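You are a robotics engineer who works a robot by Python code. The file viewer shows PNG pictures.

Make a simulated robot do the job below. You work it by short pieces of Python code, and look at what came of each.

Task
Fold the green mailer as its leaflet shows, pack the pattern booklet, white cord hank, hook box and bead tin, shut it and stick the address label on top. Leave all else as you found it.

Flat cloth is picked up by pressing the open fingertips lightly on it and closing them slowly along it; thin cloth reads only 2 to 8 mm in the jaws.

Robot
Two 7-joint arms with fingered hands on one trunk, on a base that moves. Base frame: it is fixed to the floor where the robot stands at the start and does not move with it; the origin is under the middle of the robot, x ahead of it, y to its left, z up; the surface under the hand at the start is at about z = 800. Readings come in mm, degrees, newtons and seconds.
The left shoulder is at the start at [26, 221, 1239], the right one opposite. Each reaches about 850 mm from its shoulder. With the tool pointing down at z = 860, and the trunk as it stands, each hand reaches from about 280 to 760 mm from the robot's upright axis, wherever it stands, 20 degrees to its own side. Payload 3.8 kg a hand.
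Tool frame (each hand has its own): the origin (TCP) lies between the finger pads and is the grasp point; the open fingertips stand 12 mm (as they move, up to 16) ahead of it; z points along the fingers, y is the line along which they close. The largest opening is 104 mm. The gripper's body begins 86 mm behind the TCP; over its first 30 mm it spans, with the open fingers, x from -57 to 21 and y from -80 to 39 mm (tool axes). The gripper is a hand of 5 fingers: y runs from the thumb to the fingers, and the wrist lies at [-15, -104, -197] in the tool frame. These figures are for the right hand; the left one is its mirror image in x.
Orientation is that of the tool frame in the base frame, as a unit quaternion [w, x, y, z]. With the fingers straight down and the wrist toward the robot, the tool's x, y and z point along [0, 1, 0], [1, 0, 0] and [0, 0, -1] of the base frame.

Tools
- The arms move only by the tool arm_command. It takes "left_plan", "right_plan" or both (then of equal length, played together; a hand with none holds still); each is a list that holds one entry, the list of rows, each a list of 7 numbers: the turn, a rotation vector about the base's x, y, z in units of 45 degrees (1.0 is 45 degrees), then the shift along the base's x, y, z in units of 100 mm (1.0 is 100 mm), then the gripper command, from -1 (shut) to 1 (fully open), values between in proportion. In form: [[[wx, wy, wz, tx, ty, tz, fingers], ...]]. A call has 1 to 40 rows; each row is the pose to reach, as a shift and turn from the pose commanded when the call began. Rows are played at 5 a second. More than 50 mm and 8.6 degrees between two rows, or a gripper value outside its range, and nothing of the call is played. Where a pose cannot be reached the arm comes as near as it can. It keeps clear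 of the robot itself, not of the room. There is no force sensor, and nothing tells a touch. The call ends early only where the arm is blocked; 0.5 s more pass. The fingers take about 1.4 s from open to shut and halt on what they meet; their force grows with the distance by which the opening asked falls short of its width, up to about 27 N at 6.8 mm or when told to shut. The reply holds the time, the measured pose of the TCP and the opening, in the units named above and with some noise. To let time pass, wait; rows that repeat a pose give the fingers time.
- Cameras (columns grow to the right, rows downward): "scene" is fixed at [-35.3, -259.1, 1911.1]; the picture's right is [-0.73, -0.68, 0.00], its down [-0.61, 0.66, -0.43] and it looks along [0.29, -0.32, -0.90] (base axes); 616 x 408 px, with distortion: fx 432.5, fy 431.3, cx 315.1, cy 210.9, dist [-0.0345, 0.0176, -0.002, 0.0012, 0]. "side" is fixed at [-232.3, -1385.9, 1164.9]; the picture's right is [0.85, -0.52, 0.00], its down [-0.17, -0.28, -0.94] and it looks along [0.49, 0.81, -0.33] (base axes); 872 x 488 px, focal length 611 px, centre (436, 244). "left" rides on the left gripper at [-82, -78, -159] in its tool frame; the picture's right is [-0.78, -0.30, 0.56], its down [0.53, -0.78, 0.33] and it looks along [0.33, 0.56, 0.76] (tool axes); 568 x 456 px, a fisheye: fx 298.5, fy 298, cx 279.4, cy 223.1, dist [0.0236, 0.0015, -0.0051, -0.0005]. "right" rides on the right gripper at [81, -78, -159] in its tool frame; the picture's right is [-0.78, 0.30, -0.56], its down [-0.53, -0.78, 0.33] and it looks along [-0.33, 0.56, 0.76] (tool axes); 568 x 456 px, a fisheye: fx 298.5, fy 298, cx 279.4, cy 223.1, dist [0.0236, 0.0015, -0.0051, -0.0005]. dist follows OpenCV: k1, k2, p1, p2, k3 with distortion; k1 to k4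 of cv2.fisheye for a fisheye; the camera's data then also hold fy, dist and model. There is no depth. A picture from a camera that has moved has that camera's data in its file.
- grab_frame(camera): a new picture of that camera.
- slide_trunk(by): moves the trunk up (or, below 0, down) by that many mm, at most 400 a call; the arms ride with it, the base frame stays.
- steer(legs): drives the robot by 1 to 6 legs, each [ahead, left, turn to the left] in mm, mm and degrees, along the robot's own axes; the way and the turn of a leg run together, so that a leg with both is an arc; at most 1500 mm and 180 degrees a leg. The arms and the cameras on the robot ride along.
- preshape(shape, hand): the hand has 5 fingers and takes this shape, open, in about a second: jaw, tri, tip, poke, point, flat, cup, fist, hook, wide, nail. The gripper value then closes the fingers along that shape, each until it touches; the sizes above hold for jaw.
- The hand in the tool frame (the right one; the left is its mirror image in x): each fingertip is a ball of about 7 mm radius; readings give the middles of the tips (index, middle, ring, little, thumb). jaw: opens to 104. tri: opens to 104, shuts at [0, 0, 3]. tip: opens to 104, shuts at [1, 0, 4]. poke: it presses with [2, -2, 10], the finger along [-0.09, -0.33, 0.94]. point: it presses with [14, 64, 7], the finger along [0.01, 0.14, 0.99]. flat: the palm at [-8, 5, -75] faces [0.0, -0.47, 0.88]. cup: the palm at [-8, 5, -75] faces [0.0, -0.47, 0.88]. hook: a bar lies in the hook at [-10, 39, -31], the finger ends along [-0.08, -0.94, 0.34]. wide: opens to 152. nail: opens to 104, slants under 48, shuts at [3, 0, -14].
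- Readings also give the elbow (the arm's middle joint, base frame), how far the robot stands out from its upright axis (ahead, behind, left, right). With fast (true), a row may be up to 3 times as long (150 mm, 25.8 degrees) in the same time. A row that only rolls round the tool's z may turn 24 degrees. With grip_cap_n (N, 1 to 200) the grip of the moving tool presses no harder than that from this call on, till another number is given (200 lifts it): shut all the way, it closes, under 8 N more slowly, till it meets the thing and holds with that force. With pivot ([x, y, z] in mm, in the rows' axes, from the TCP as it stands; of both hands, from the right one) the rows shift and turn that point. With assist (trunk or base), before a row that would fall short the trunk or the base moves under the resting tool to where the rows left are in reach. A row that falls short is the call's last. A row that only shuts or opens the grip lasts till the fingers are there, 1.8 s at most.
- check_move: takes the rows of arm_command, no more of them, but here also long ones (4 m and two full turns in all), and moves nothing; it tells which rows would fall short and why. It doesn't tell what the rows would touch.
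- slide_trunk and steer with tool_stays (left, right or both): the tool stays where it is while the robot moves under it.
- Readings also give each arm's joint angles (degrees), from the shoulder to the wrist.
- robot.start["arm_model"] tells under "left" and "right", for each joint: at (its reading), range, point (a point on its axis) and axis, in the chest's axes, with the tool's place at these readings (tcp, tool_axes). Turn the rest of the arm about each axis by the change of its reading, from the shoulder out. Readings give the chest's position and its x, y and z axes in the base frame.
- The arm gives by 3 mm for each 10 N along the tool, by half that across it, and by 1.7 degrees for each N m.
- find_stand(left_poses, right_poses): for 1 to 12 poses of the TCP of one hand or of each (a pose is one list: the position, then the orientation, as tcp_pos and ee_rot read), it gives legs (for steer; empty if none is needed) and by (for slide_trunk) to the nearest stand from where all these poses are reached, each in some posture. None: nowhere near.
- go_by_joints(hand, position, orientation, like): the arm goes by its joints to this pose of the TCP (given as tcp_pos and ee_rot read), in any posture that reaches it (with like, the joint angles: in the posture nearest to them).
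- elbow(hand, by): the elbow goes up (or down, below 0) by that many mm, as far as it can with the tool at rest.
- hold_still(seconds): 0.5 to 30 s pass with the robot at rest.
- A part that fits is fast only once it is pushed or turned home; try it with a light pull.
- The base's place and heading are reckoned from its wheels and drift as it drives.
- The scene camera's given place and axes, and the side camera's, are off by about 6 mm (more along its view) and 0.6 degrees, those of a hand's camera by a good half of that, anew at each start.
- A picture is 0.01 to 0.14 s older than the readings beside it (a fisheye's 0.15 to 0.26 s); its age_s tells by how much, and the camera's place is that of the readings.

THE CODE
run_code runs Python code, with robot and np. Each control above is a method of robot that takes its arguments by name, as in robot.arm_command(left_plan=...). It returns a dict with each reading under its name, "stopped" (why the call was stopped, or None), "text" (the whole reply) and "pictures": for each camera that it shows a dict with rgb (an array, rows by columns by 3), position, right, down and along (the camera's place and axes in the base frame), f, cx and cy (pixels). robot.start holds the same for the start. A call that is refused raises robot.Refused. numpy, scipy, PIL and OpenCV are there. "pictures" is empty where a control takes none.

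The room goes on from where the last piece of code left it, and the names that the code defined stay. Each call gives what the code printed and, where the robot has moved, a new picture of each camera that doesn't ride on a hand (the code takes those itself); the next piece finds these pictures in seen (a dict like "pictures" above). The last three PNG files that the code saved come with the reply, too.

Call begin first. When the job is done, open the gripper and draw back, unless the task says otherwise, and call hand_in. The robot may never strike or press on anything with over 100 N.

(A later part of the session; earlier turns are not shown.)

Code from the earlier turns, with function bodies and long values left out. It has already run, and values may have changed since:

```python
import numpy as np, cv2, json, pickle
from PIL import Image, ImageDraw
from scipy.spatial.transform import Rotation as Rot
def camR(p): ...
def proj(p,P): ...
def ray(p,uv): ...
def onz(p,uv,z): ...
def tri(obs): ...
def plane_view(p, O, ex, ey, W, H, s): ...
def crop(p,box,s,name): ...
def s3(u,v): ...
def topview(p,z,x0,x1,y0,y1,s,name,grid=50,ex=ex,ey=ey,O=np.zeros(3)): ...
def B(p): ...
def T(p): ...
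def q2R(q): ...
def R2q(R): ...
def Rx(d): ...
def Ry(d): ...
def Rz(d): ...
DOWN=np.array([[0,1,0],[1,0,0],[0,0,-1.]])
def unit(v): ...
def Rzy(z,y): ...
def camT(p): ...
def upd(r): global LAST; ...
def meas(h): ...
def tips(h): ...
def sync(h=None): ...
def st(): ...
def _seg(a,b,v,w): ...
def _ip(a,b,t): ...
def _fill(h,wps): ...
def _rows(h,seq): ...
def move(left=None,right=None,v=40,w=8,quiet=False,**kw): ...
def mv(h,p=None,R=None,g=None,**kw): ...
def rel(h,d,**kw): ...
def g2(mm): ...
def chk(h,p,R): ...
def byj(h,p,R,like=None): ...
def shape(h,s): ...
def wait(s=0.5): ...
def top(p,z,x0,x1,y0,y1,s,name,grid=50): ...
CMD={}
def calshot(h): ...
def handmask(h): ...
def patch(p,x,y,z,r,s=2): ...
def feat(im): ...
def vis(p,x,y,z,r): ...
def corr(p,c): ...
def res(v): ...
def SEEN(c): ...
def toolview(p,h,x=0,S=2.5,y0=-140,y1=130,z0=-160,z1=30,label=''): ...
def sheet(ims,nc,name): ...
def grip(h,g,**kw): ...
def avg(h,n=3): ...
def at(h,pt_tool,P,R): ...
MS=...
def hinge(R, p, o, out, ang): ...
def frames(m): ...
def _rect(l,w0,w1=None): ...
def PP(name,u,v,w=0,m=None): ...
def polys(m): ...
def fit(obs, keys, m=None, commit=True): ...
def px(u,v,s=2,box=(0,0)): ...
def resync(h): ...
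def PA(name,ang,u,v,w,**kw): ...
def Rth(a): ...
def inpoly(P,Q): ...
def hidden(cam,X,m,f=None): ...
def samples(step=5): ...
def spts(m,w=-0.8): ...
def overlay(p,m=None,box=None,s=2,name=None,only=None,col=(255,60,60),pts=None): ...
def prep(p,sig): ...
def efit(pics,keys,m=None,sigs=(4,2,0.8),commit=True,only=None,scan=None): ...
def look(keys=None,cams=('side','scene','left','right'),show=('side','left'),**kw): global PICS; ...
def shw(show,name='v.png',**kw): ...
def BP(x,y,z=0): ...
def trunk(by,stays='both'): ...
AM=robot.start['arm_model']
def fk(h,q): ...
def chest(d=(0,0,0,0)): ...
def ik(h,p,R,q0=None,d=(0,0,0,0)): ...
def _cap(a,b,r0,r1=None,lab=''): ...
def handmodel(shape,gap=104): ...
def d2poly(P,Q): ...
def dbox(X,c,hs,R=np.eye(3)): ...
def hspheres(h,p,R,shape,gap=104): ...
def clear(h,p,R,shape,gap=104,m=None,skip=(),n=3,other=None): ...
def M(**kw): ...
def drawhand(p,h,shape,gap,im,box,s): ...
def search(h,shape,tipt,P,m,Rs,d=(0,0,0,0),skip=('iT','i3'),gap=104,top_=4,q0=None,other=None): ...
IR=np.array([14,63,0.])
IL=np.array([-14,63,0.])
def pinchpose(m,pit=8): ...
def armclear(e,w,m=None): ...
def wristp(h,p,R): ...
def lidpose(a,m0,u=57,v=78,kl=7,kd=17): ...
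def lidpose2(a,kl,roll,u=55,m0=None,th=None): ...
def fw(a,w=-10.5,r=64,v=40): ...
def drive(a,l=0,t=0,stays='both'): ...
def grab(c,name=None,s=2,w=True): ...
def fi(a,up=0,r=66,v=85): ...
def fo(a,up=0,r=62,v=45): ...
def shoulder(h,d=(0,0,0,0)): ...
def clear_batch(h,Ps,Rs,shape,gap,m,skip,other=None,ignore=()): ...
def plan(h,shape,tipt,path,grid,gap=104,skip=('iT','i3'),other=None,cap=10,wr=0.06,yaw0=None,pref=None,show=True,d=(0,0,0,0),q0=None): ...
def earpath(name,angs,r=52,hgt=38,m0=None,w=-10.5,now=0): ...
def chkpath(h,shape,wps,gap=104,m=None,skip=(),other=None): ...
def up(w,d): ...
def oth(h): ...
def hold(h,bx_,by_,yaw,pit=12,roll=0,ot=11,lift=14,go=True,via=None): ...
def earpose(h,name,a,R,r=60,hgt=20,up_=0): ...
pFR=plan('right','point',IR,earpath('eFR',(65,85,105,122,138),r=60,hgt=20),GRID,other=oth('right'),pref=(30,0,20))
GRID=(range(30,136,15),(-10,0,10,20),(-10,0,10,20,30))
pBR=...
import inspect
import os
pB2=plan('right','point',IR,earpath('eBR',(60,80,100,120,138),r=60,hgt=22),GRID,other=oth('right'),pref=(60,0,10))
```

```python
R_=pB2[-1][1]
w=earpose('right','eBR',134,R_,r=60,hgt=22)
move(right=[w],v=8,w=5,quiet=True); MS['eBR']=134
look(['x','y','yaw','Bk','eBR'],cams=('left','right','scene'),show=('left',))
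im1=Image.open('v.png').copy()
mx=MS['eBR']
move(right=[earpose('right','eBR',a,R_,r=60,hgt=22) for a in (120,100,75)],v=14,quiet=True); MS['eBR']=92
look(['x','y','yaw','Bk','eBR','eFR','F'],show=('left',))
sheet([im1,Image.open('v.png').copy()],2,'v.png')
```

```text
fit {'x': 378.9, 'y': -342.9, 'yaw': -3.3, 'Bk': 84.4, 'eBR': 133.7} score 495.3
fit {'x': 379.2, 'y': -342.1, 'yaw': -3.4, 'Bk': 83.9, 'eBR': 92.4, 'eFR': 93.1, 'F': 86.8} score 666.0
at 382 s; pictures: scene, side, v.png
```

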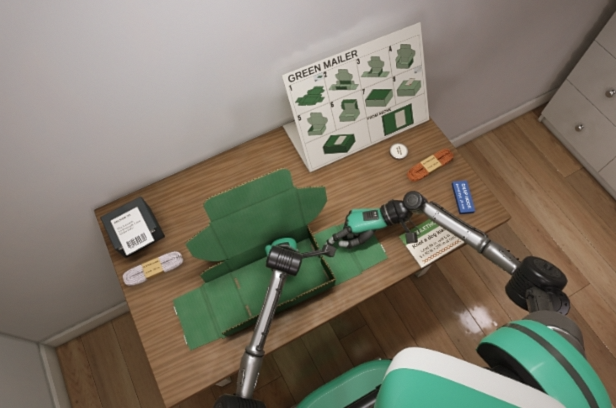

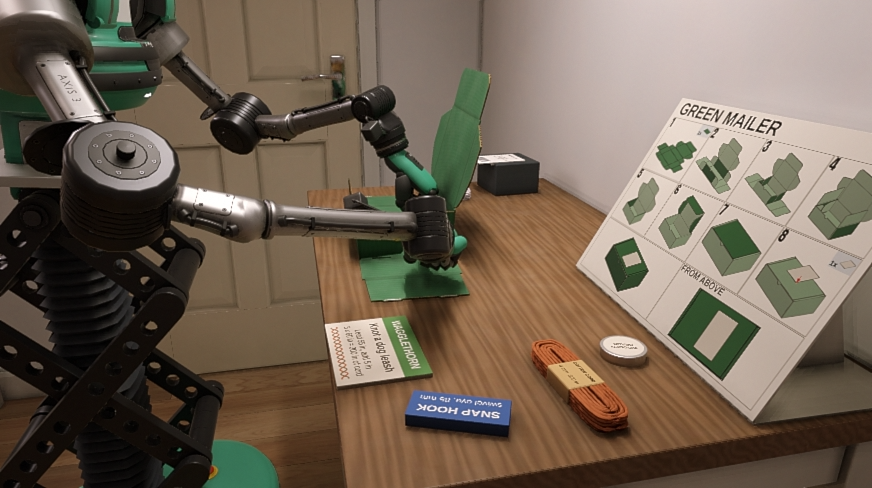

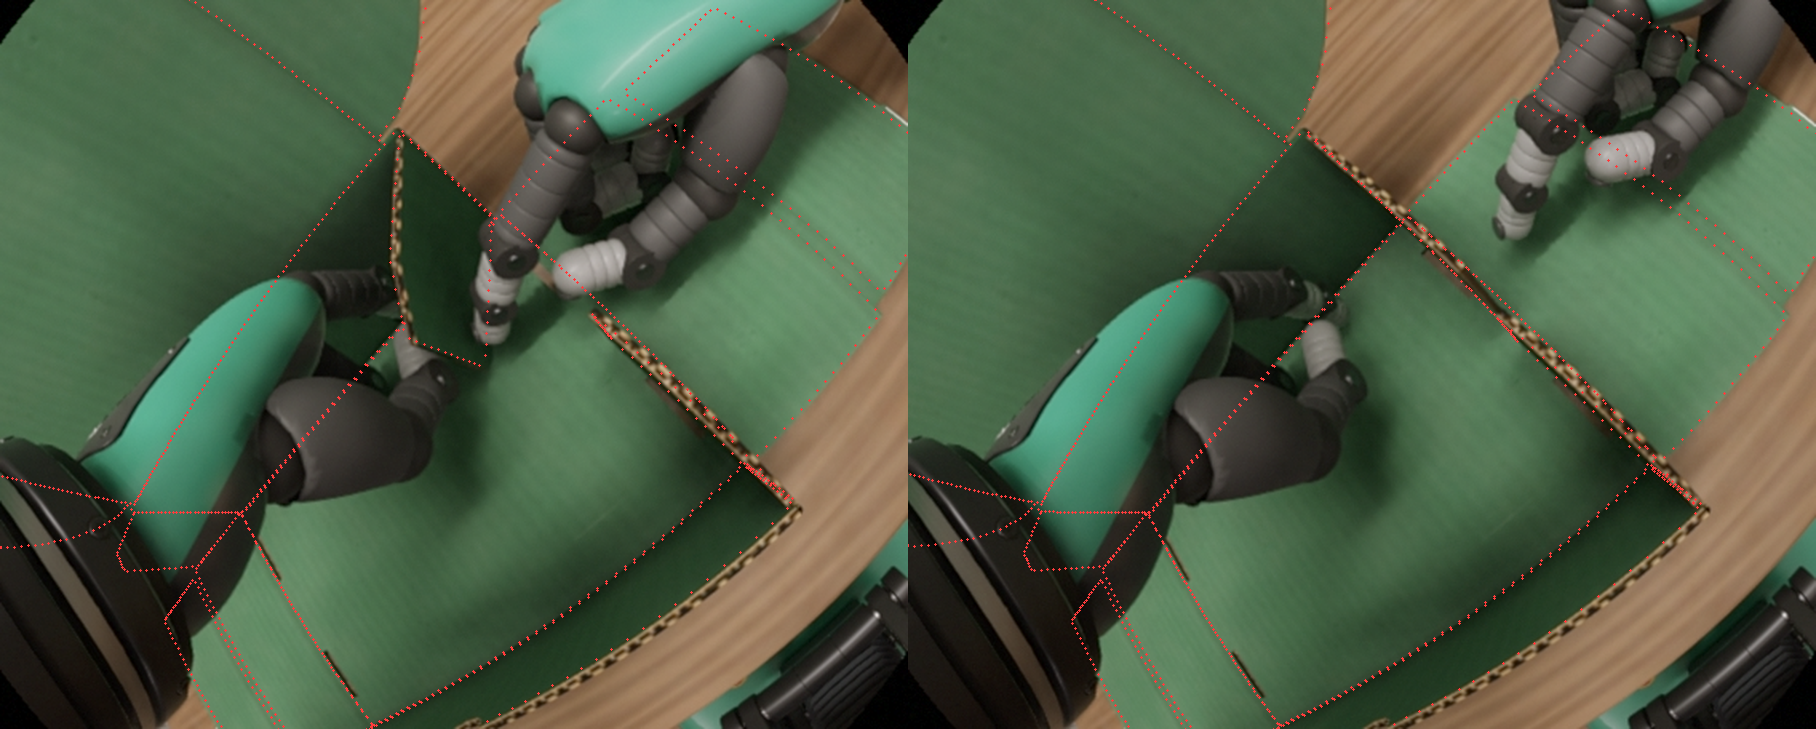

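```python
wH=hold('right',65,58,14,-16,0,go=False)
OH=('right',*wH,'point',104)
pBL=plan('left','point',IL,earpath('eBL',(-12,5,20,40,60,80,100,120,134),r=60,hgt=22),GRID,other=OH,pref=(60,15,20))
for w in pBL: print(w[0].round())
print(oth('left')[3:], CMD['left'][0], CMD['right'][0])
```

```text
hold [(2.6, 'Bk', 'i2'), (3.3, 'table', 'iT'), (12.2, 'lid', 'i1')] [61, 8, -72, 75, 39, -78, 52] 0
[30, 10, 30] (4.3, 'eBL', 'tT') [34, 21, 1, 56, 72, -77, -46] e0 (116.2, 'table')
[30, -10, 30] (2.9, 'eBL', 'i2') [40, 24, -7, 60, 61, -87, -26] e0 (163.7, 'eFL')
[30, -10, 30] (4.9, 'eBL', 'i2') [35, 25, -6, 66, 62, -88, -24] e0 (163.2, 'table')
[45, 0, 30] (7.4, 'eBL', 'i2') [39, 24, -5, 56, 69, -92, -46] e0 (153.3, 'table')
[45, 10, 30] (9.2, 'eBL', 'i2') [30, 23, 1, 62, 75, -89, -52] e0 (123.5, 'table')
[45, 10, 30] (10.0, 'eBL', 'i2') [27, 22, 1, 68, 75, -88, -49] e0 (124.6, 'table')
[45, 20, 20] (10.3, 'eBL', 'i2') [16, 18, 5, 80, 75, -79, -57] e0 (105.4, 'table')
[45, 20, 20] (9.9, 'eBL', 'i2') [16, 17, 4, 81, 74, -77, -56] e0 (104.3, 'table')
[45, 20, 20] (8.8, 'eBL', 'i2') [18, 16, 2, 80, 73, -76, -55] e0 (98.0, 'eFL')
[ 445. -133.  803.]
[ 426. -127.  827.]
[ 410. -127.  829.]
[ 404. -124.  820.]
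[ 389. -138.  811.]
[ 377. -156.  812.]
[ 376. -178.  804.]
[ 379. -199.  804.]
[ 385. -213.  803.]
('point', 104.0) [ 382.0125003  -374.5317022   819.66515342] [ 373.29115904 -538.23052184  803.01727775]
at 382 s; pictures: none, as the robot has not moved
```

```python
L0=up(CMD['left'],[-25,0,110]); 
p0,R0=pBL[0]
L1=(np.array([360,-110,930.]),R0); L2=(p0+[-10,60,60],R0); L3=(p0+[0,50,0],R0); L4=(p0,R0)
for k in range(1,6): print(chkpath('left','point',[up(CMD['left'],[-6,0,20]),L0,L1,L2,L3,L4][:k+1],skip=('iT','i3') if k<2 else ()))
a=CMD['left']
def segs(h,shape,wps,gap=104,m=None,skip=(),other=None,q0=None):
    a=CMD[h]; q=q0
    for w in wps:
        b=(np.array(w[0],float),w[1] if w[1] is not None else a[1]); n=_seg(a,b,10,5); worst=(99,)
        for t in np.linspace(0,1,n+1)[1:]:
            p,R,_=_ip((*a,0),(*b,0),t); worst=min(worst,clear(h,p,R,shape,gap,m,skip,1,other)[0])
        q,e,pts=ik(h,*b,q); print(' ',b[0].round().astype(int).tolist(),worst,q.round().astype(int).tolist(),'e%d'%e,armclear(pts[3],pts[5],m or MS)[0]); a=b
segs('left','point',[up(CMD['left'],[-6,0,20]),L0,L1,L2,L3,L4])
Rr0=up(CMD['right'],[0,-20,130]); Rr1=up(wH,[-25,0,110]); 
segs('right','point',[Rr0,Rr1,up(wH,[-6,0,14])],other=('left',*L4,'point',104))
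```

```text
(2.0, 'table', 'iT')
(-1.3, 'base', 'iT')
(-1.3, 'base', 'iT')
(-1.3, 'base', 'iT')
(-1.3, 'base', 'iT')
  [376, -375, 840] (-1.3, 'base', 'iT') [41, 11, -46, 89, 23, -89, 30] e0 (123.4, 'F')
  [357, -375, 930] (17.1, 'Bk', 'i2') [45, 11, -43, 100, 27, -103, 32] e0 (167.5, 'F')
  [360, -110, 930] (48.4, 'lid', 'iT') [20, 20, 19, 95, 69, -97, -26] e0 (184.0, 'table')
  [435, -73, 863] (39.0, 'eBL', 'iT') [36, 22, 14, 61, 65, -90, -44] e0 (162.6, 'table')
  [445, -83, 803] (14.3, 'table', 'iT') [39, 21, 12, 46, 64, -83, -54] e0 (121.3, 'table')
  [445, -133, 803] (4.0, 'eBL', 'tT') [35, 16, 11, 56, 63, -81, -48] e0 (116.1, 'table')
  [373, -558, 933] (20.3, 'eBR', 'iT') [38, 55, -38, 90, 116, -61, -47] e0 (223.7, 'dR')
  [366, -313, 938] (36.5, 'dR', 'l1') [70, 12, -71, 89, 48, -91, 57] e0 (177.1, 'tuck')
  [385, -313, 842] (10.1, 'Bk', 'i2') [64, 10, -76, 78, 42, -79, 55] e0 (133.6, 'lid')
at 382 s; pictures: none, as the robot has not moved
```

```python
ok=move(left=[up(CMD['left'],[-6,0,20]),L0,L1,L2,L3],right=[up(CMD['right'],[0,-10,20]),Rr0,Rr0,Rr0,Rr0],quiet=True)
ok=ok and move(right=[Rr1,up(wH,[-6,0,25])],left=[L3,L4],v=25)
look(['x','y','yaw','Bk','F','lid','eBL','eFL'],show=('side','scene','left','right'))
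```

```text
left p [ 445.2 -131.8  802.5] err [ 0.1  1.4 -1. ] ang 0.3 gap 0.2 point q [34, 28, -9, 56, 83, -71, -45] elb [ 75. -23. 994.]
right p [ 383.9 -313.1  854.3] err [-0.6 -0.1  1.6] ang 0.3 gap 96.4 point q [65, 10, -75, 80, 42, -81, 55] elb [ 174. -618. 1066.]
fit {'x': 378.6, 'y': -340.6, 'yaw': -3.4, 'Bk': 84.4, 'F': 86.8, 'lid': -10.0, 'eBL': 1.1, 'eFL': -0.4} score 723.8
at 390 s; pictures: scene, side, v.png
```

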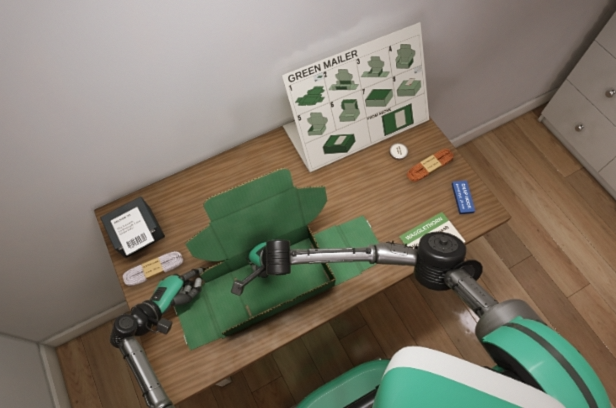

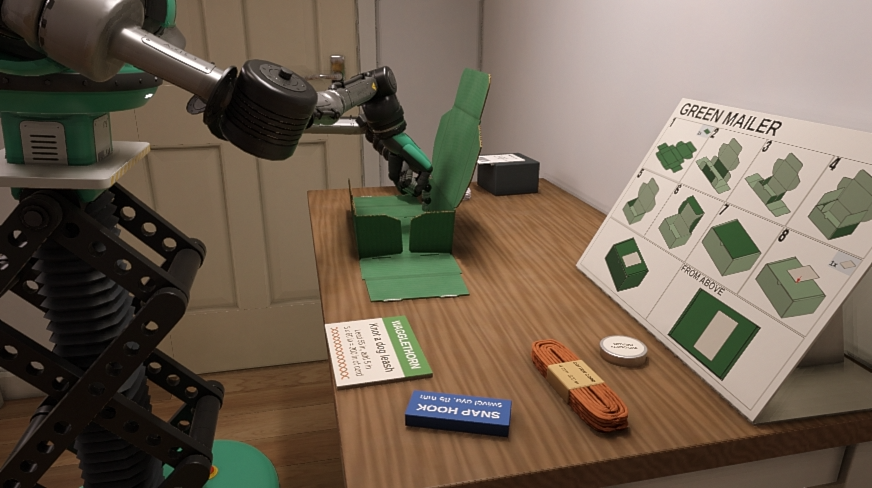

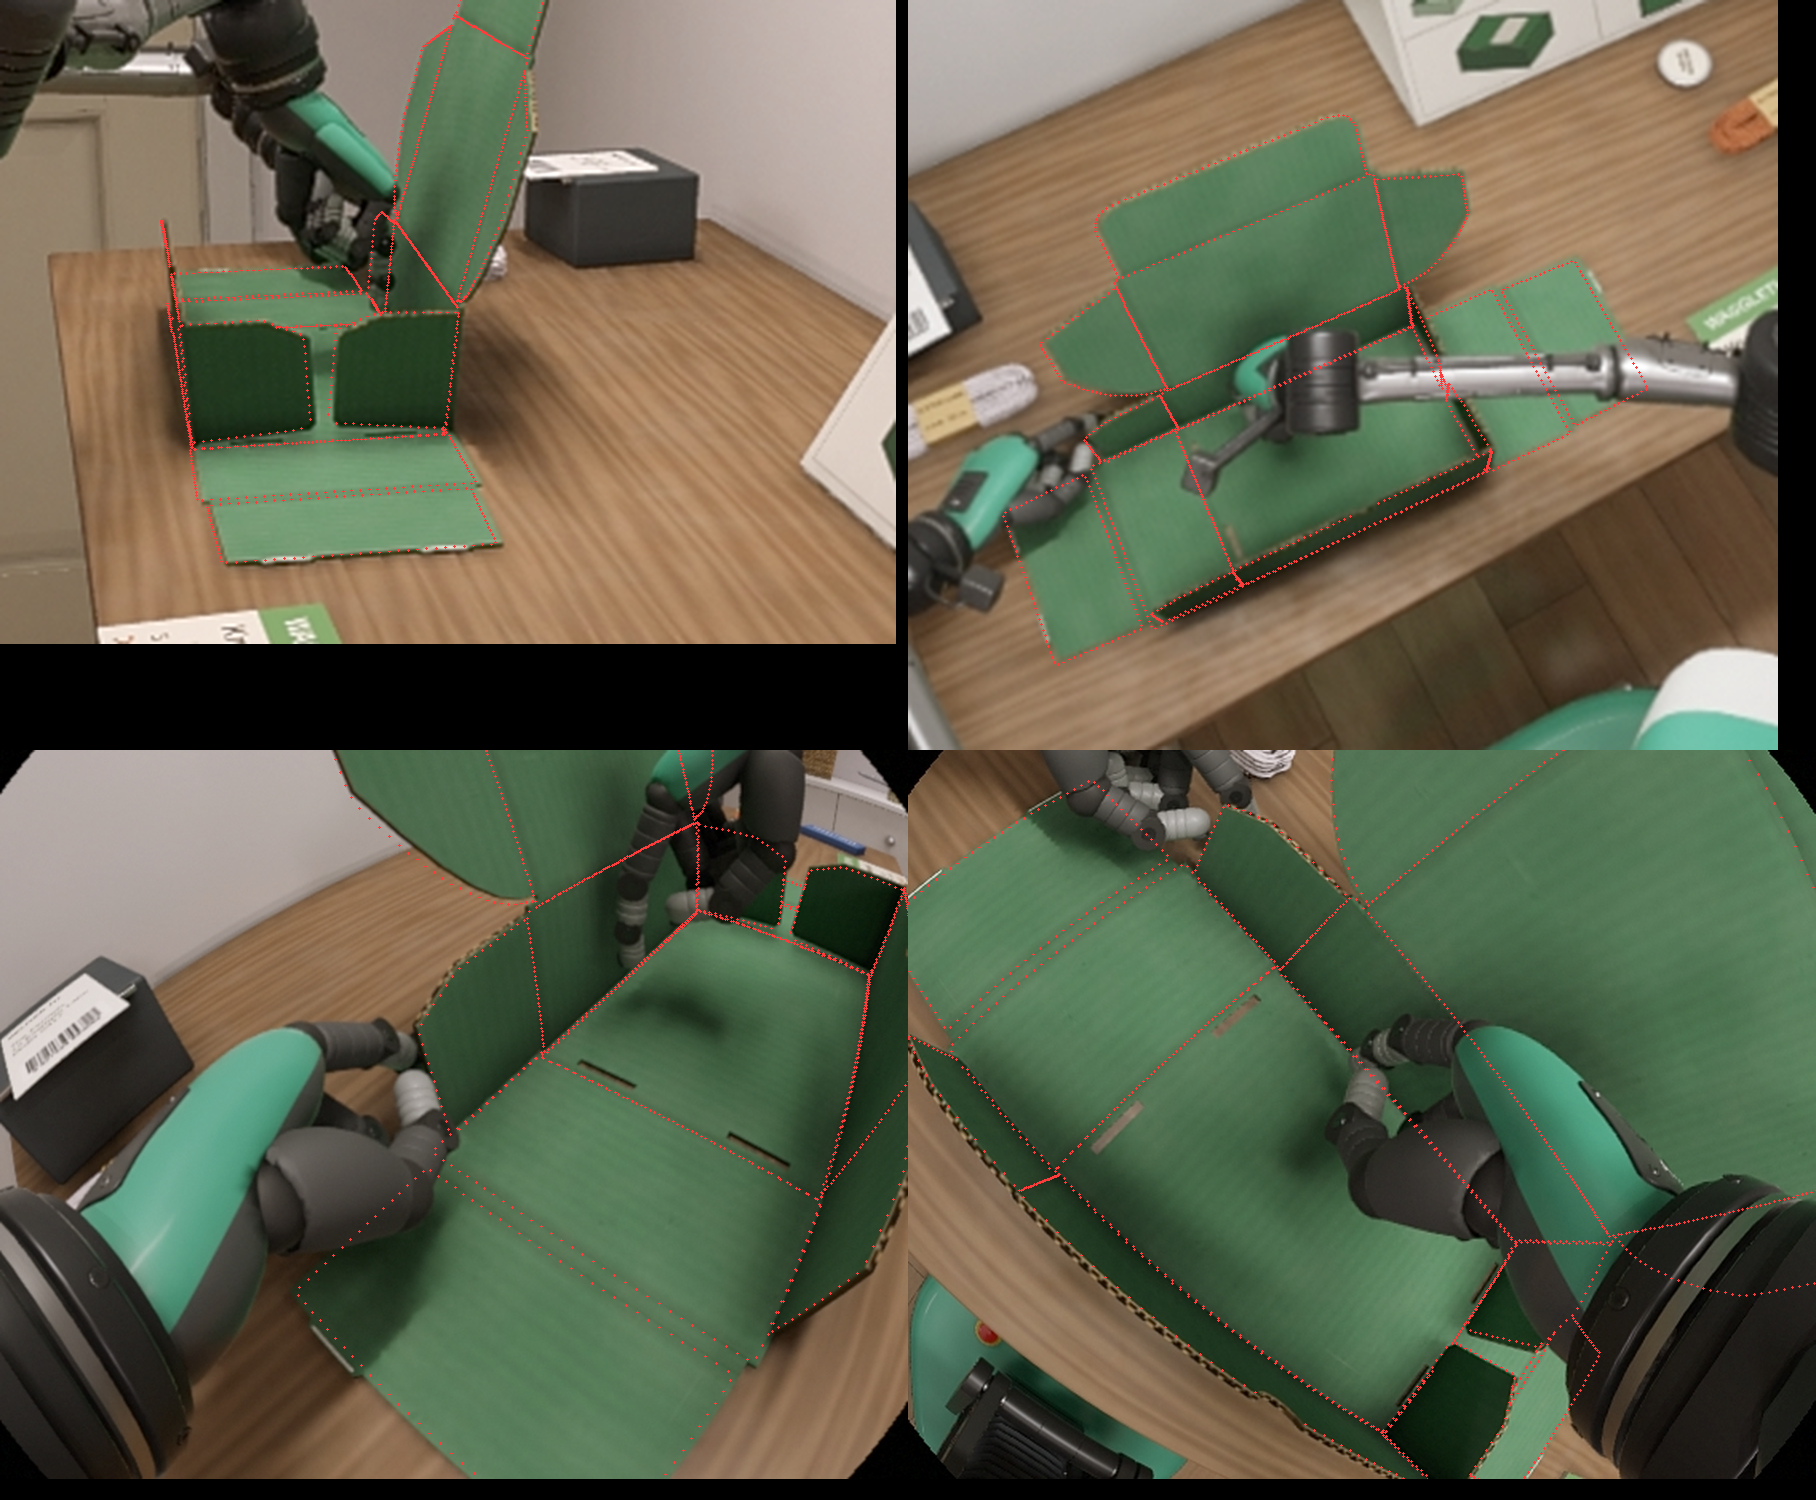

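```python
wH=hold('right',65,58,14,-16,0,ot=8,via=[])
pBL=[earpose('left','eBL',a,w[1],r=60,hgt=22) for a,w in zip((-12,5,20,40,60,80,100,120,134),pBL)]
move(left=pBL[1:5],v=10,w=5); MS['eBL']=60
look(['x','y','yaw','Bk','lid','eBL'],show=('left','right'))
```

```text
hold [(3.3, 'table', 'iT'), (11.5, 'lid', 'i1'), (16.2, 'base', 'i2')] [63, 9, -76, 75, 41, -77, 54] 0
[66.50403632 57.43455641  5.40610885]
left p [ 390.8 -136.2  808.8] err [ 3.   0.4 -1.6] ang 0.3 gap 0.2 point q [31, 30, -10, 61, 86, -83, -51] elb [ 65. -11. 991.]
right p [ 391.  -311.3  825. ] err [1.  0.1 5.3] ang 1.1 gap 0.0 point q [63, 9, -76, 76, 40, -77, 54] elb [ 173. -615. 1064.]
fit {'x': 379.6, 'y': -342.0, 'yaw': -3.2, 'Bk': 89.3, 'lid': -10.4, 'eBL': 57.5} score 669.9
at 395 s; pictures: scene, side, v.png
```

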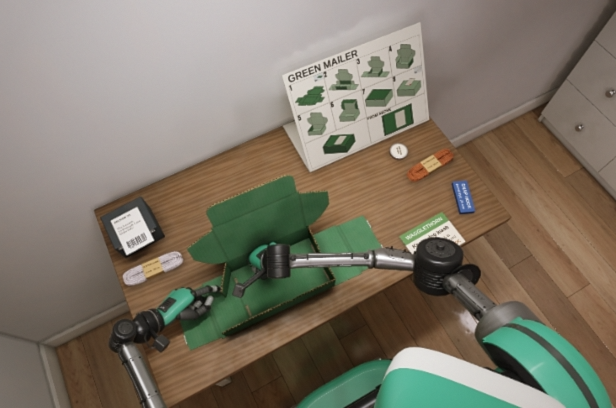

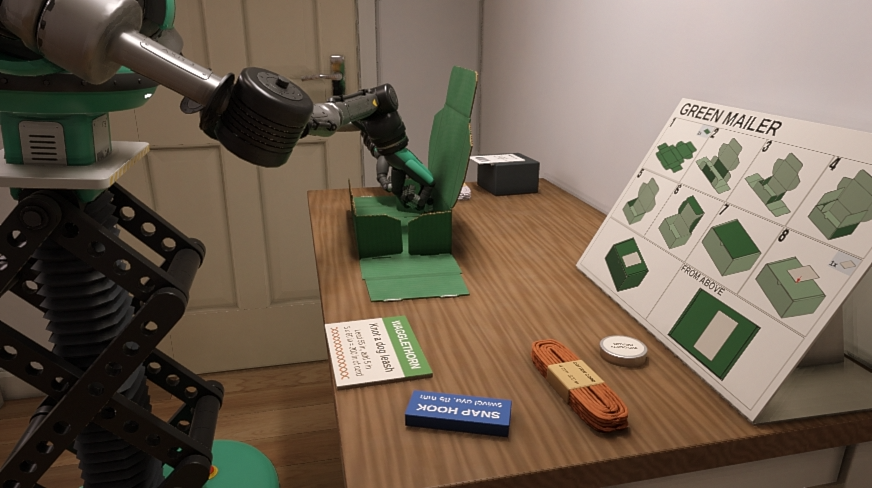

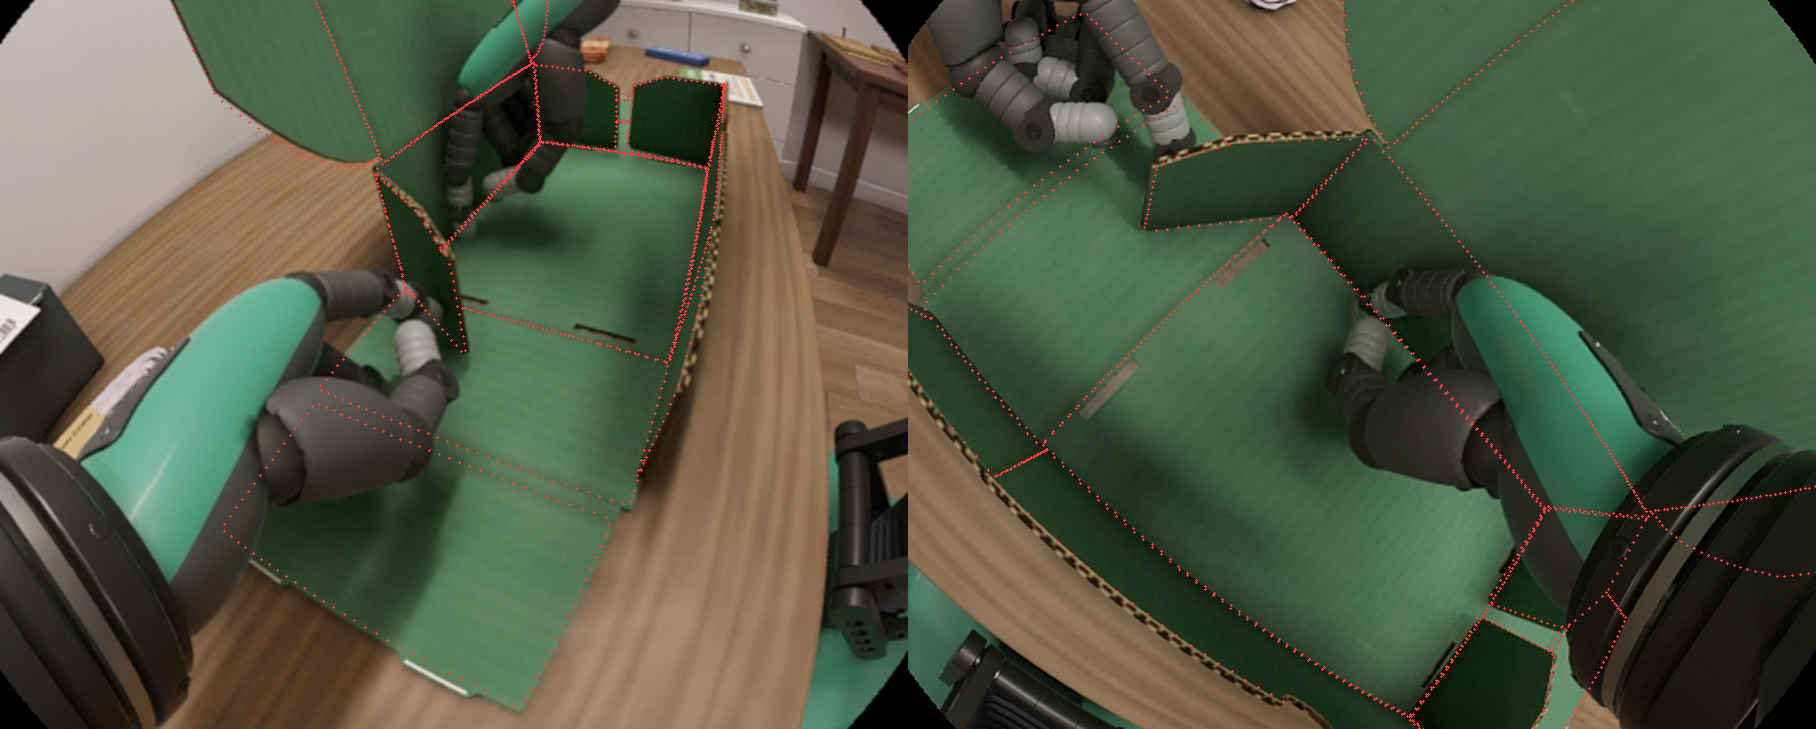

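```python
MS['Bk']=87
Rs=[w[1] for w in pBL]
move(left=[earpose('left','eBL',a,R,r=60,hgt=22) for a,R in zip((80,100,120,135),Rs[5:])],v=10,w=5); MS['eBL']=134
look(['x','y','yaw','Bk','eBL'],cams=('left','right','scene'),show=('right',))
im1=Image.open('v.png').copy()
move(left=[earpose('left','eBL',a,Rs[-1],r=60,hgt=22) for a in (120,100,72)],v=14,quiet=True); MS['eBL']=92
look(['x','y','yaw','Bk','eBL','eBR','eFR','F'],show=('right',))
sheet([im1,Image.open('v.png').copy()],2,'v.png')
```

```text
left p [ 386.9 -213.1  801.1] err [2.2 0.2 0.9] ang 0.2 gap 96.0 point q [18, 26, -9, 80, 84, -67, -53] elb [ 15. -28. 958.]
right p [ 390.  -311.1  824.8] err [-0.   0.3  5.1] ang 1.0 gap 96.1 point q [63, 9, -76, 76, 40, -76, 54] elb [ 169. -615. 1060.]
fit {'x': 379.7, 'y': -341.8, 'yaw': -3.6, 'Bk': 87.0, 'eBL': 138.0} score 506.1
fit {'x': 380.1, 'y': -341.3, 'yaw': -3.4, 'Bk': 86.6, 'eBL': 94.6, 'eBR': 91.1, 'eFR': 93.3, 'F': 86.5} score 692.7
at 401 s; pictures: scene, side, v.png
```

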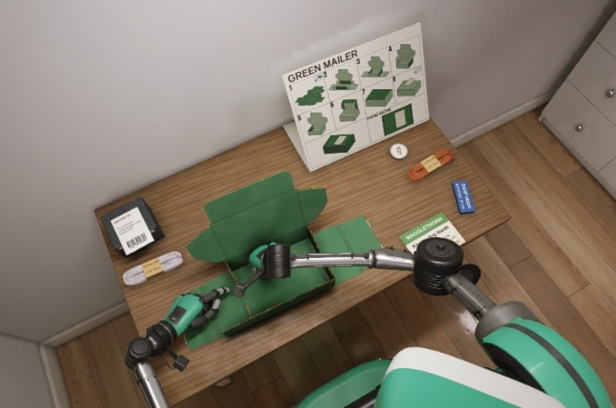

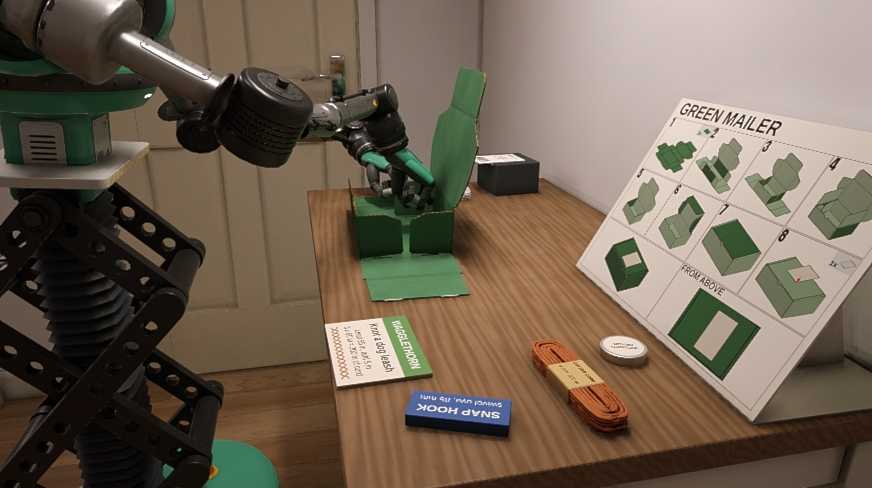

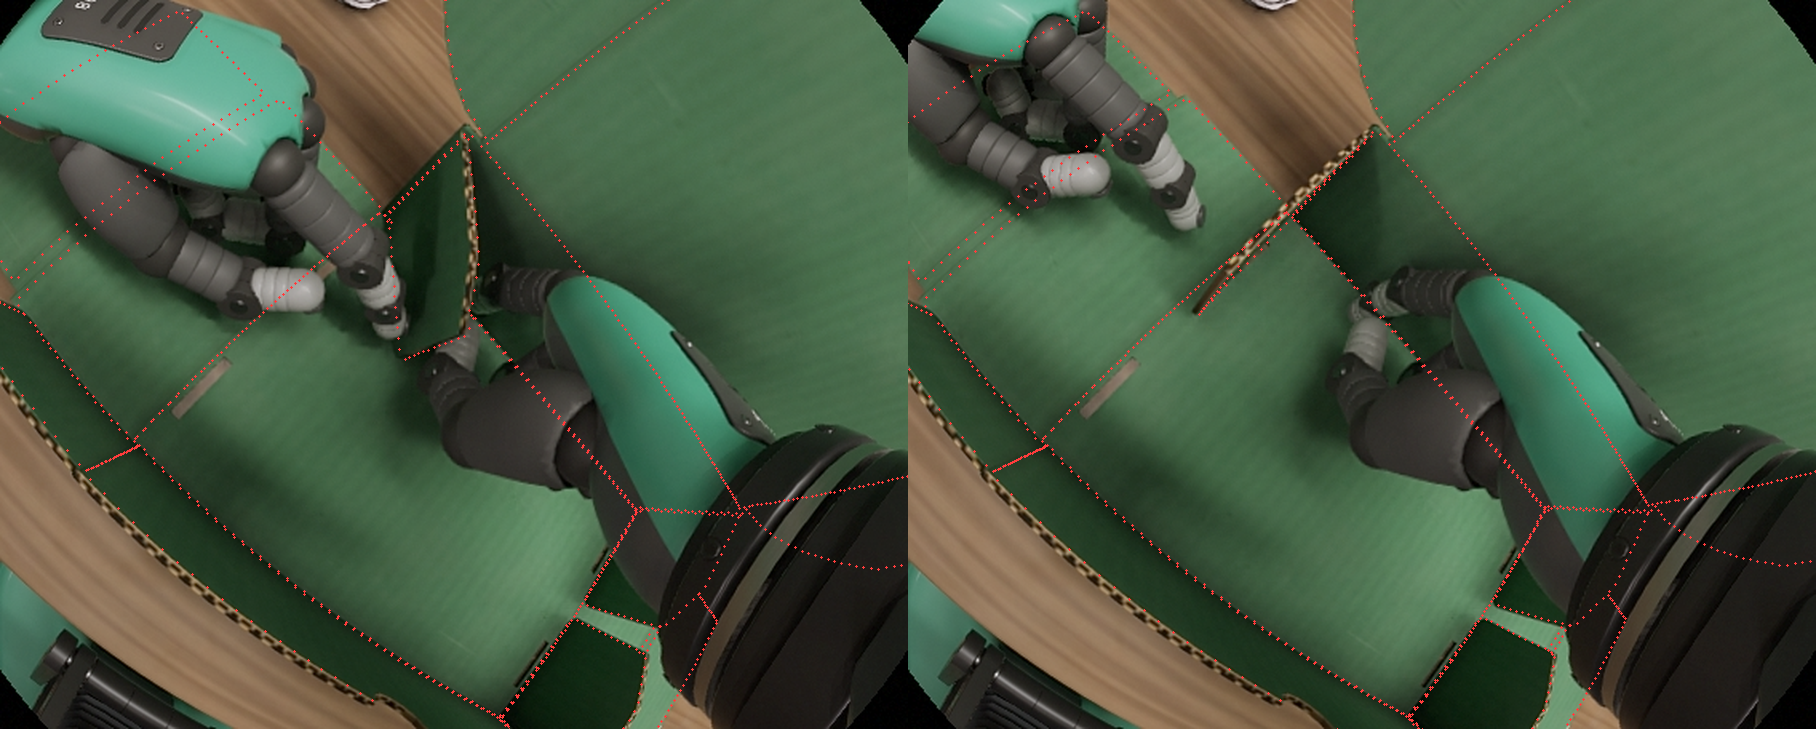

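```python
segs('right','point',[up(CMD['right'],[-6,0,25]),up(CMD['right'],[-30,0,110])],other=oth('right'))
segs('left','point',[up(CMD['left'],[0,30,20]),up(CMD['left'],[-20,60,110])])
move(right=[up(CMD['right'],[-6,0,25]),up(CMD['right'],[-30,0,70])],left=[up(CMD['left'],[0,30,20]),up(CMD['left'],[-20,60,70])],v=25,quiet=True)
trunk(70); st()
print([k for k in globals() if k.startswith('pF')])
for roll in (-10,0,10):
    wH=hold('right',-65,78,97,12,roll,go=False)
    print(roll, clear(*(('right',)+wH),'point',n=4,skip=('iT',)))
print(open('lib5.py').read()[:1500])
```

```text
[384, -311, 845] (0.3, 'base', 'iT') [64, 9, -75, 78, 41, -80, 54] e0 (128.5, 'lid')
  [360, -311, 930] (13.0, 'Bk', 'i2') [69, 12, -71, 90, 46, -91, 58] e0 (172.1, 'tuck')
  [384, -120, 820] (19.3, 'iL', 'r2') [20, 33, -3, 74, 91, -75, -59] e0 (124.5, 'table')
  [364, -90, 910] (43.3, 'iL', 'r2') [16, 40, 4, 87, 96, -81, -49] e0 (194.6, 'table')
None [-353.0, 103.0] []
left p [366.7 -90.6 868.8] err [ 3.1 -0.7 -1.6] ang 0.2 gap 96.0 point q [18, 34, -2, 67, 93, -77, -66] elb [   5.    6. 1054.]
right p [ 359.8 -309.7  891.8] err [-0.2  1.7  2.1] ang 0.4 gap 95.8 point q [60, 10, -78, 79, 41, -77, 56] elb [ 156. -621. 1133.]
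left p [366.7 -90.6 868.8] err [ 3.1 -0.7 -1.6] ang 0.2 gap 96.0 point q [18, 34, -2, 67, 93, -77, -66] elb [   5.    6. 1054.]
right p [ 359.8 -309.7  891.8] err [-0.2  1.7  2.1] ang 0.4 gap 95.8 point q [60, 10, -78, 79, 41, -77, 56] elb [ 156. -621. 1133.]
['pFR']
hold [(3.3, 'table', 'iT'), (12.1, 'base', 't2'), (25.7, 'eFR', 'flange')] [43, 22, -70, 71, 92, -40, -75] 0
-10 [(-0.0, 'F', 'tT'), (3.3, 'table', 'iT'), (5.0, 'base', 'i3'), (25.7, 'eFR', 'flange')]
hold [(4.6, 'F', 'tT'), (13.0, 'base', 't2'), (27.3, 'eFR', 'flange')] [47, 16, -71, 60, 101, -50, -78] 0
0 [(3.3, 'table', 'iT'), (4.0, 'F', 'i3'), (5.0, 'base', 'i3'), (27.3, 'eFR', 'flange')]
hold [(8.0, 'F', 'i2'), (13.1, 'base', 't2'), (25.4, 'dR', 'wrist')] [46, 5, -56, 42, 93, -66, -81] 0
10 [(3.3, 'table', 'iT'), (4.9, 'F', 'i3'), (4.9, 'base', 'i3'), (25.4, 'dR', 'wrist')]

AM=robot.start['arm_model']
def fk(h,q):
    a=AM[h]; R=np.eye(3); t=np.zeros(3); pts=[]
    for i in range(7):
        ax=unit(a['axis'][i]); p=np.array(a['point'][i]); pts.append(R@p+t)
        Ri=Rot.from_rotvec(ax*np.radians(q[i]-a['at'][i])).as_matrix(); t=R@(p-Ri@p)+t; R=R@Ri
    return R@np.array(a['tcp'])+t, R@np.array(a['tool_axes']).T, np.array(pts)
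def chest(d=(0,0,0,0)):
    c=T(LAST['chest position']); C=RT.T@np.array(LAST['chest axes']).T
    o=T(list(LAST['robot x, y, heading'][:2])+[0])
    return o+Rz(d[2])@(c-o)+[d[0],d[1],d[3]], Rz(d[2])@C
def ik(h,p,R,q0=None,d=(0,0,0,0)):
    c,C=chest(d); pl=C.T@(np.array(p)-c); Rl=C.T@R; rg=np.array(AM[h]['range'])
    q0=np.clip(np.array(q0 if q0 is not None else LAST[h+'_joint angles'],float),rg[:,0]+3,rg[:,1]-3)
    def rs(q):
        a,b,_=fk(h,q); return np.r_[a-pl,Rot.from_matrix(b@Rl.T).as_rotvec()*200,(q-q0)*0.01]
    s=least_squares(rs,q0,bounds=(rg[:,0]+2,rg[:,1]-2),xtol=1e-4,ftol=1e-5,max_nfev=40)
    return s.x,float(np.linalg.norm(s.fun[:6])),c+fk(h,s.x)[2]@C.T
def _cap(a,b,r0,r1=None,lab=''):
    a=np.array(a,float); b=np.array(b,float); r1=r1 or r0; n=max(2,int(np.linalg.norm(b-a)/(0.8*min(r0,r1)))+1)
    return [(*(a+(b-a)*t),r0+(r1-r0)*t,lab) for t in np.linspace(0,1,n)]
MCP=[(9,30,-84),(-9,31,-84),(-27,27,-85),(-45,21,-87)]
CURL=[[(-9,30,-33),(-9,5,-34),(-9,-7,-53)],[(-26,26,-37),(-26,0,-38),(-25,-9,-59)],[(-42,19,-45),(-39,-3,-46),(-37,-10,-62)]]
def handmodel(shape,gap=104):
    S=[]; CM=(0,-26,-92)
at 404 s; pictures: scene, side
```

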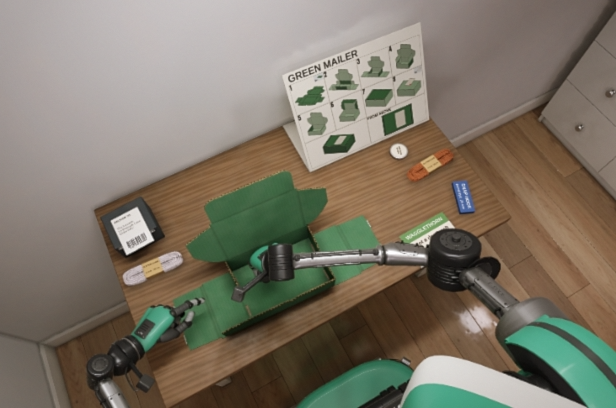

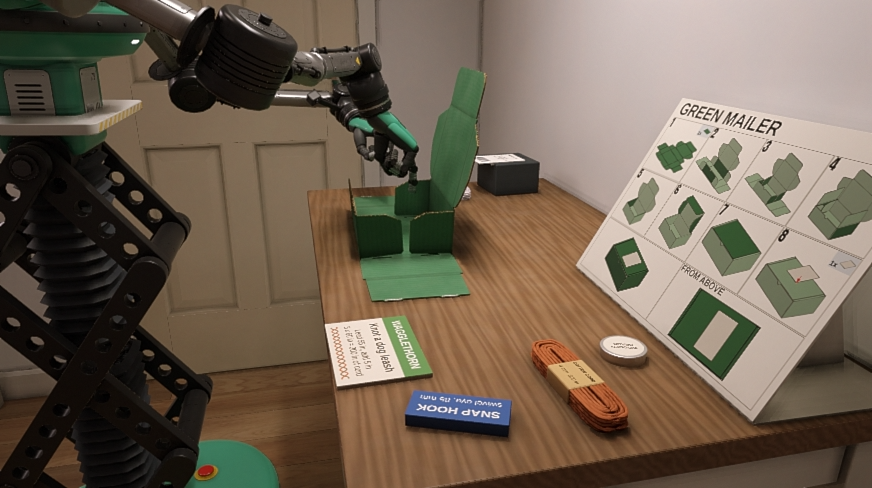

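```python
for w in pFR: print(w[0].round(), np.round(Rot.from_matrix(w[1]@DOWN.T).as_euler('ZYX',degrees=True)))
wH=hold('right',-65,78,97,12,0,go=False)
OH=('right',*wH,'point',104)
GF=(range(0,121,15),(-10,0,10,20),(-30,-20,-10,0,10,20,30))
pFL=plan('left','point',IL,earpath('eFL',(-12,5,20,40,60,80,100,120,134),r=60,hgt=20),GF,other=OH,pref=(60,10,0))
for w in pFL: print(w[0].round())
print('R'); segs('right','point',[up(CMD['right'],[-20,0,50]),(wH[0]+[25,0,120],wH[1]),up(wH,[10,0,30]),up(wH,[0,0,10])],other=oth('right'))
```

```text
[ 305. -541.  809.] [ 42. -10.  20.]
[ 315. -522.  810.] [ 42. -10.  20.]
[ 317. -501.  810.] [ 42. -10.  20.]
[ 327. -491.  809.] [ 57. -10.  20.]
[ 319. -476.  809.] [ 57. -10.  20.]
hold [(4.6, 'F', 'tT'), (13.0, 'base', 't2'), (27.3, 'eFR', 'flange')] [47, 16, -71, 60, 101, -50, -78] 0
[60, 20, -30] (13.1, 'table', 't2') [-25, 20, 12, 103, 86, -44, -108] e0 (141.8, 'table')
[60, 20, -30] (9.5, 'eFL', 'i2') [-22, 21, 11, 101, 85, -44, -107] e0 (132.7, 'table')
[60, 20, -30] (9.8, 'eFL', 'i2') [-19, 21, 10, 99, 84, -44, -106] e0 (125.8, 'table')
[60, 20, -20] (8.4, 'eFL', 'i2') [-10, 25, 6, 92, 83, -51, -95] e0 (121.5, 'table')
[60, 20, 0] (7.7, 'eFL', 'i2') [8, 28, -1, 75, 85, -68, -85] e0 (122.7, 'table')
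[60, 20, 10] (8.7, 'eFL', 'i2') [18, 26, -5, 63, 86, -76, -82] e0 (115.7, 'table')
[60, 20, 10] (8.7, 'eFL', 'i2') [17, 24, -6, 65, 84, -74, -80] e0 (115.9, 'table')
[60, 20, 20] (9.8, 'eFL', 'i2') [25, 22, -9, 54, 85, -80, -79] e0 (102.7, 'table')
[60, 20, 20] (8.8, 'eFL', 'i2') [22, 21, -9, 58, 85, -79, -77] e0 (102.3, 'table')
[ 275. -104.  805.]
[ 292. -101.  806.]
[ 308. -103.  807.]
[ 328. -112.  807.]
[ 345. -128.  803.]
[ 354. -148.  801.]
[ 356. -169.  802.]
[ 350. -190.  799.]
[ 342. -203.  799.]
R
  [340, -311, 940] (41.6, 'Bk', 'i3') [62, 13, -76, 89, 43, -85, 59] e0 (194.0, 'tuck')
  [363, -320, 917] (56.5, 'eBL', 'iT') [55, 21, -67, 73, 97, -58, -62] e0 (85.1, 'tuck')
  [348, -320, 827] (15.2, 'F', 'iT') [48, 17, -67, 63, 98, -53, -73] e0 (74.3, 'dR')
  [338, -320, 807] (4.0, 'F', 'iT') [46, 17, -68, 62, 98, -52, -75] e0 (72.2, 'eFR')
at 404 s; pictures: none, as the robot has not moved
```

```python
print(AM['left']['range'])
GF=(range(0,61,15),(0,10,20),(-20,-10,0,10,20))
pFL=plan('left','point',IL,earpath('eFL',(-12,5,20,40,60,80,100,120,134),r=60,hgt=20),GF,other=OH,pref=(45,10,10),cap=7)
p0,R0=pFL[0]
Lp=[(np.array([300,-70,900.]),R0),(p0+[-5,30,40],R0),(p0+[-3,25,0],R0),(p0,R0)]
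segs('left','point',Lp)
print(chk('left',p0,R0))
```

```text
[[-66.0, 170.0], [-23.0, 147.0], [-147.0, 147.0], [2.0, 144.0], [-164.0, 164.0], [-115.0, 115.0], [-172.0, 172.0]]
[45, 20, -10] (13.4, 'table', 'iT') [-24, 21, 12, 104, 77, -48, -80] e0 (146.6, 'table')
[45, 20, -10] (6.4, 'eFL', 'i2') [-20, 22, 11, 102, 77, -48, -79] e0 (139.0, 'table')
[45, 20, -10] (7.3, 'eFL', 'i2') [-17, 22, 10, 100, 75, -49, -78] e0 (133.5, 'table')
[45, 20, 0] (7.3, 'eFL', 'i2') [-7, 24, 7, 91, 79, -57, -74] e0 (122.3, 'table')
[45, 20, 10] (8.3, 'eFL', 'i2') [2, 24, 4, 80, 82, -65, -71] e0 (115.1, 'table')
[45, 10, 20] (7.9, 'eFL', 'i2') [12, 26, -4, 75, 76, -73, -57] e0 (138.9, 'table')
[45, 10, 20] (8.4, 'eFL', 'i2') [12, 24, -5, 76, 75, -72, -55] e0 (139.1, 'table')
[45, 10, 20] (7.9, 'eFL', 'i2') [11, 23, -6, 79, 73, -70, -52] e0 (137.9, 'iL')
[45, 10, 20] (6.6, 'F', 't2') [9, 23, -7, 82, 72, -69, -51] e0 (137.7, 'iL')
  [300, -70, 900] (56.1, 'eFL', 'iT') [-17, 26, 20, 111, 75, -60, -67] e0 (225.2, 'table')
  [257, -80, 841] (17.4, 'eFL', 'iT') [-25, 20, 20, 109, 77, -56, -78] e0 (184.0, 'table')
  [259, -85, 801] (13.4, 'table', 'iT') [-23, 18, 18, 102, 78, -54, -84] e0 (148.2, 'table')
  [262, -110, 801] (12.4, 'eFL', 'iT') [-23, 16, 15, 104, 74, -52, -82] e0 (146.7, 'table')
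every row is in reach
left fingertips at the last pose, as now bent (base frame): [[229.0, -246.0, 820.0], [206.0, -161.0, 852.0], [217.0, -152.0, 859.0], [226.0, -144.0, 865.0], [205.0, -213.0, 833.0]]
at 404 s; pictures: scene, side
```

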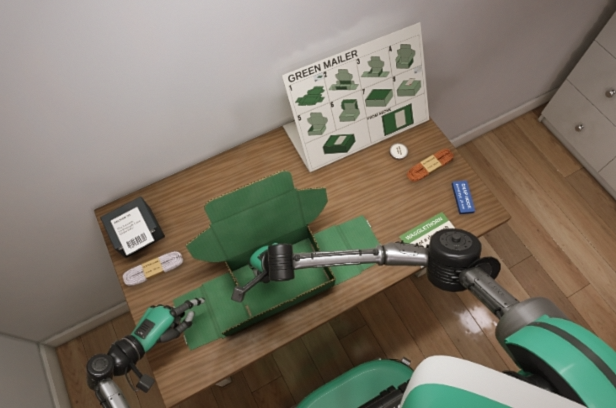

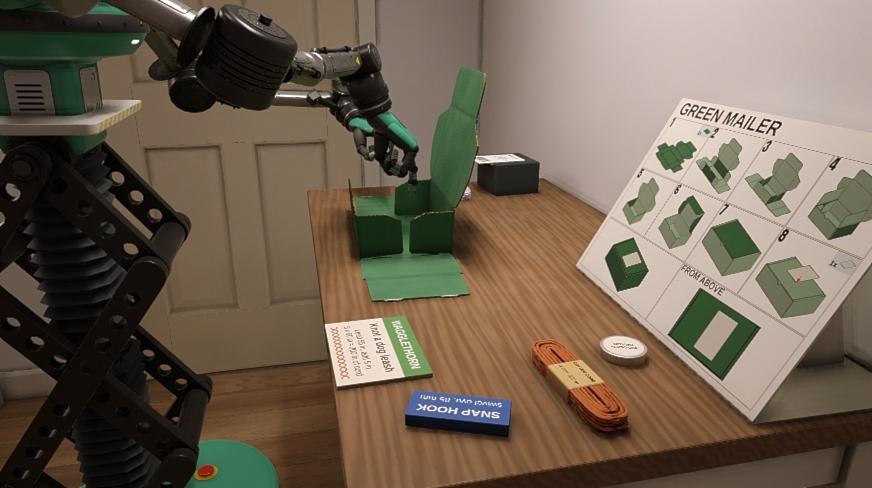

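```python
ok=move(right=[up(CMD['right'],[-20,0,50]),(wH[0]+[25,0,120],wH[1]),up(wH,[10,0,30]),up(wH,[3,0,14])],left=Lp,v=30)
look(['x','y','yaw','Bk','F','eFL'],show=('side','scene','left','right'))
```

```text
left p [ 264.1 -110.9  798.1] err [ 2.2 -0.7 -3. ] ang 0.2 gap 96.0 point q [-24, 25, 9, 103, 80, -44, -80] elb [-179.  -28. 1031.]
right p [ 339.1 -318.9  812.3] err [-1.6  1.3  1.1] ang 0.4 gap 95.8 point q [47, 16, -68, 62, 99, -52, -76] elb [ 116. -656. 1084.]
fit {'x': 379.8, 'y': -342.0, 'yaw': -3.3, 'Bk': 86.6, 'F': 85.3, 'eFL': -0.1} score 557.4
at 410 s; pictures: scene, side, v.png
```

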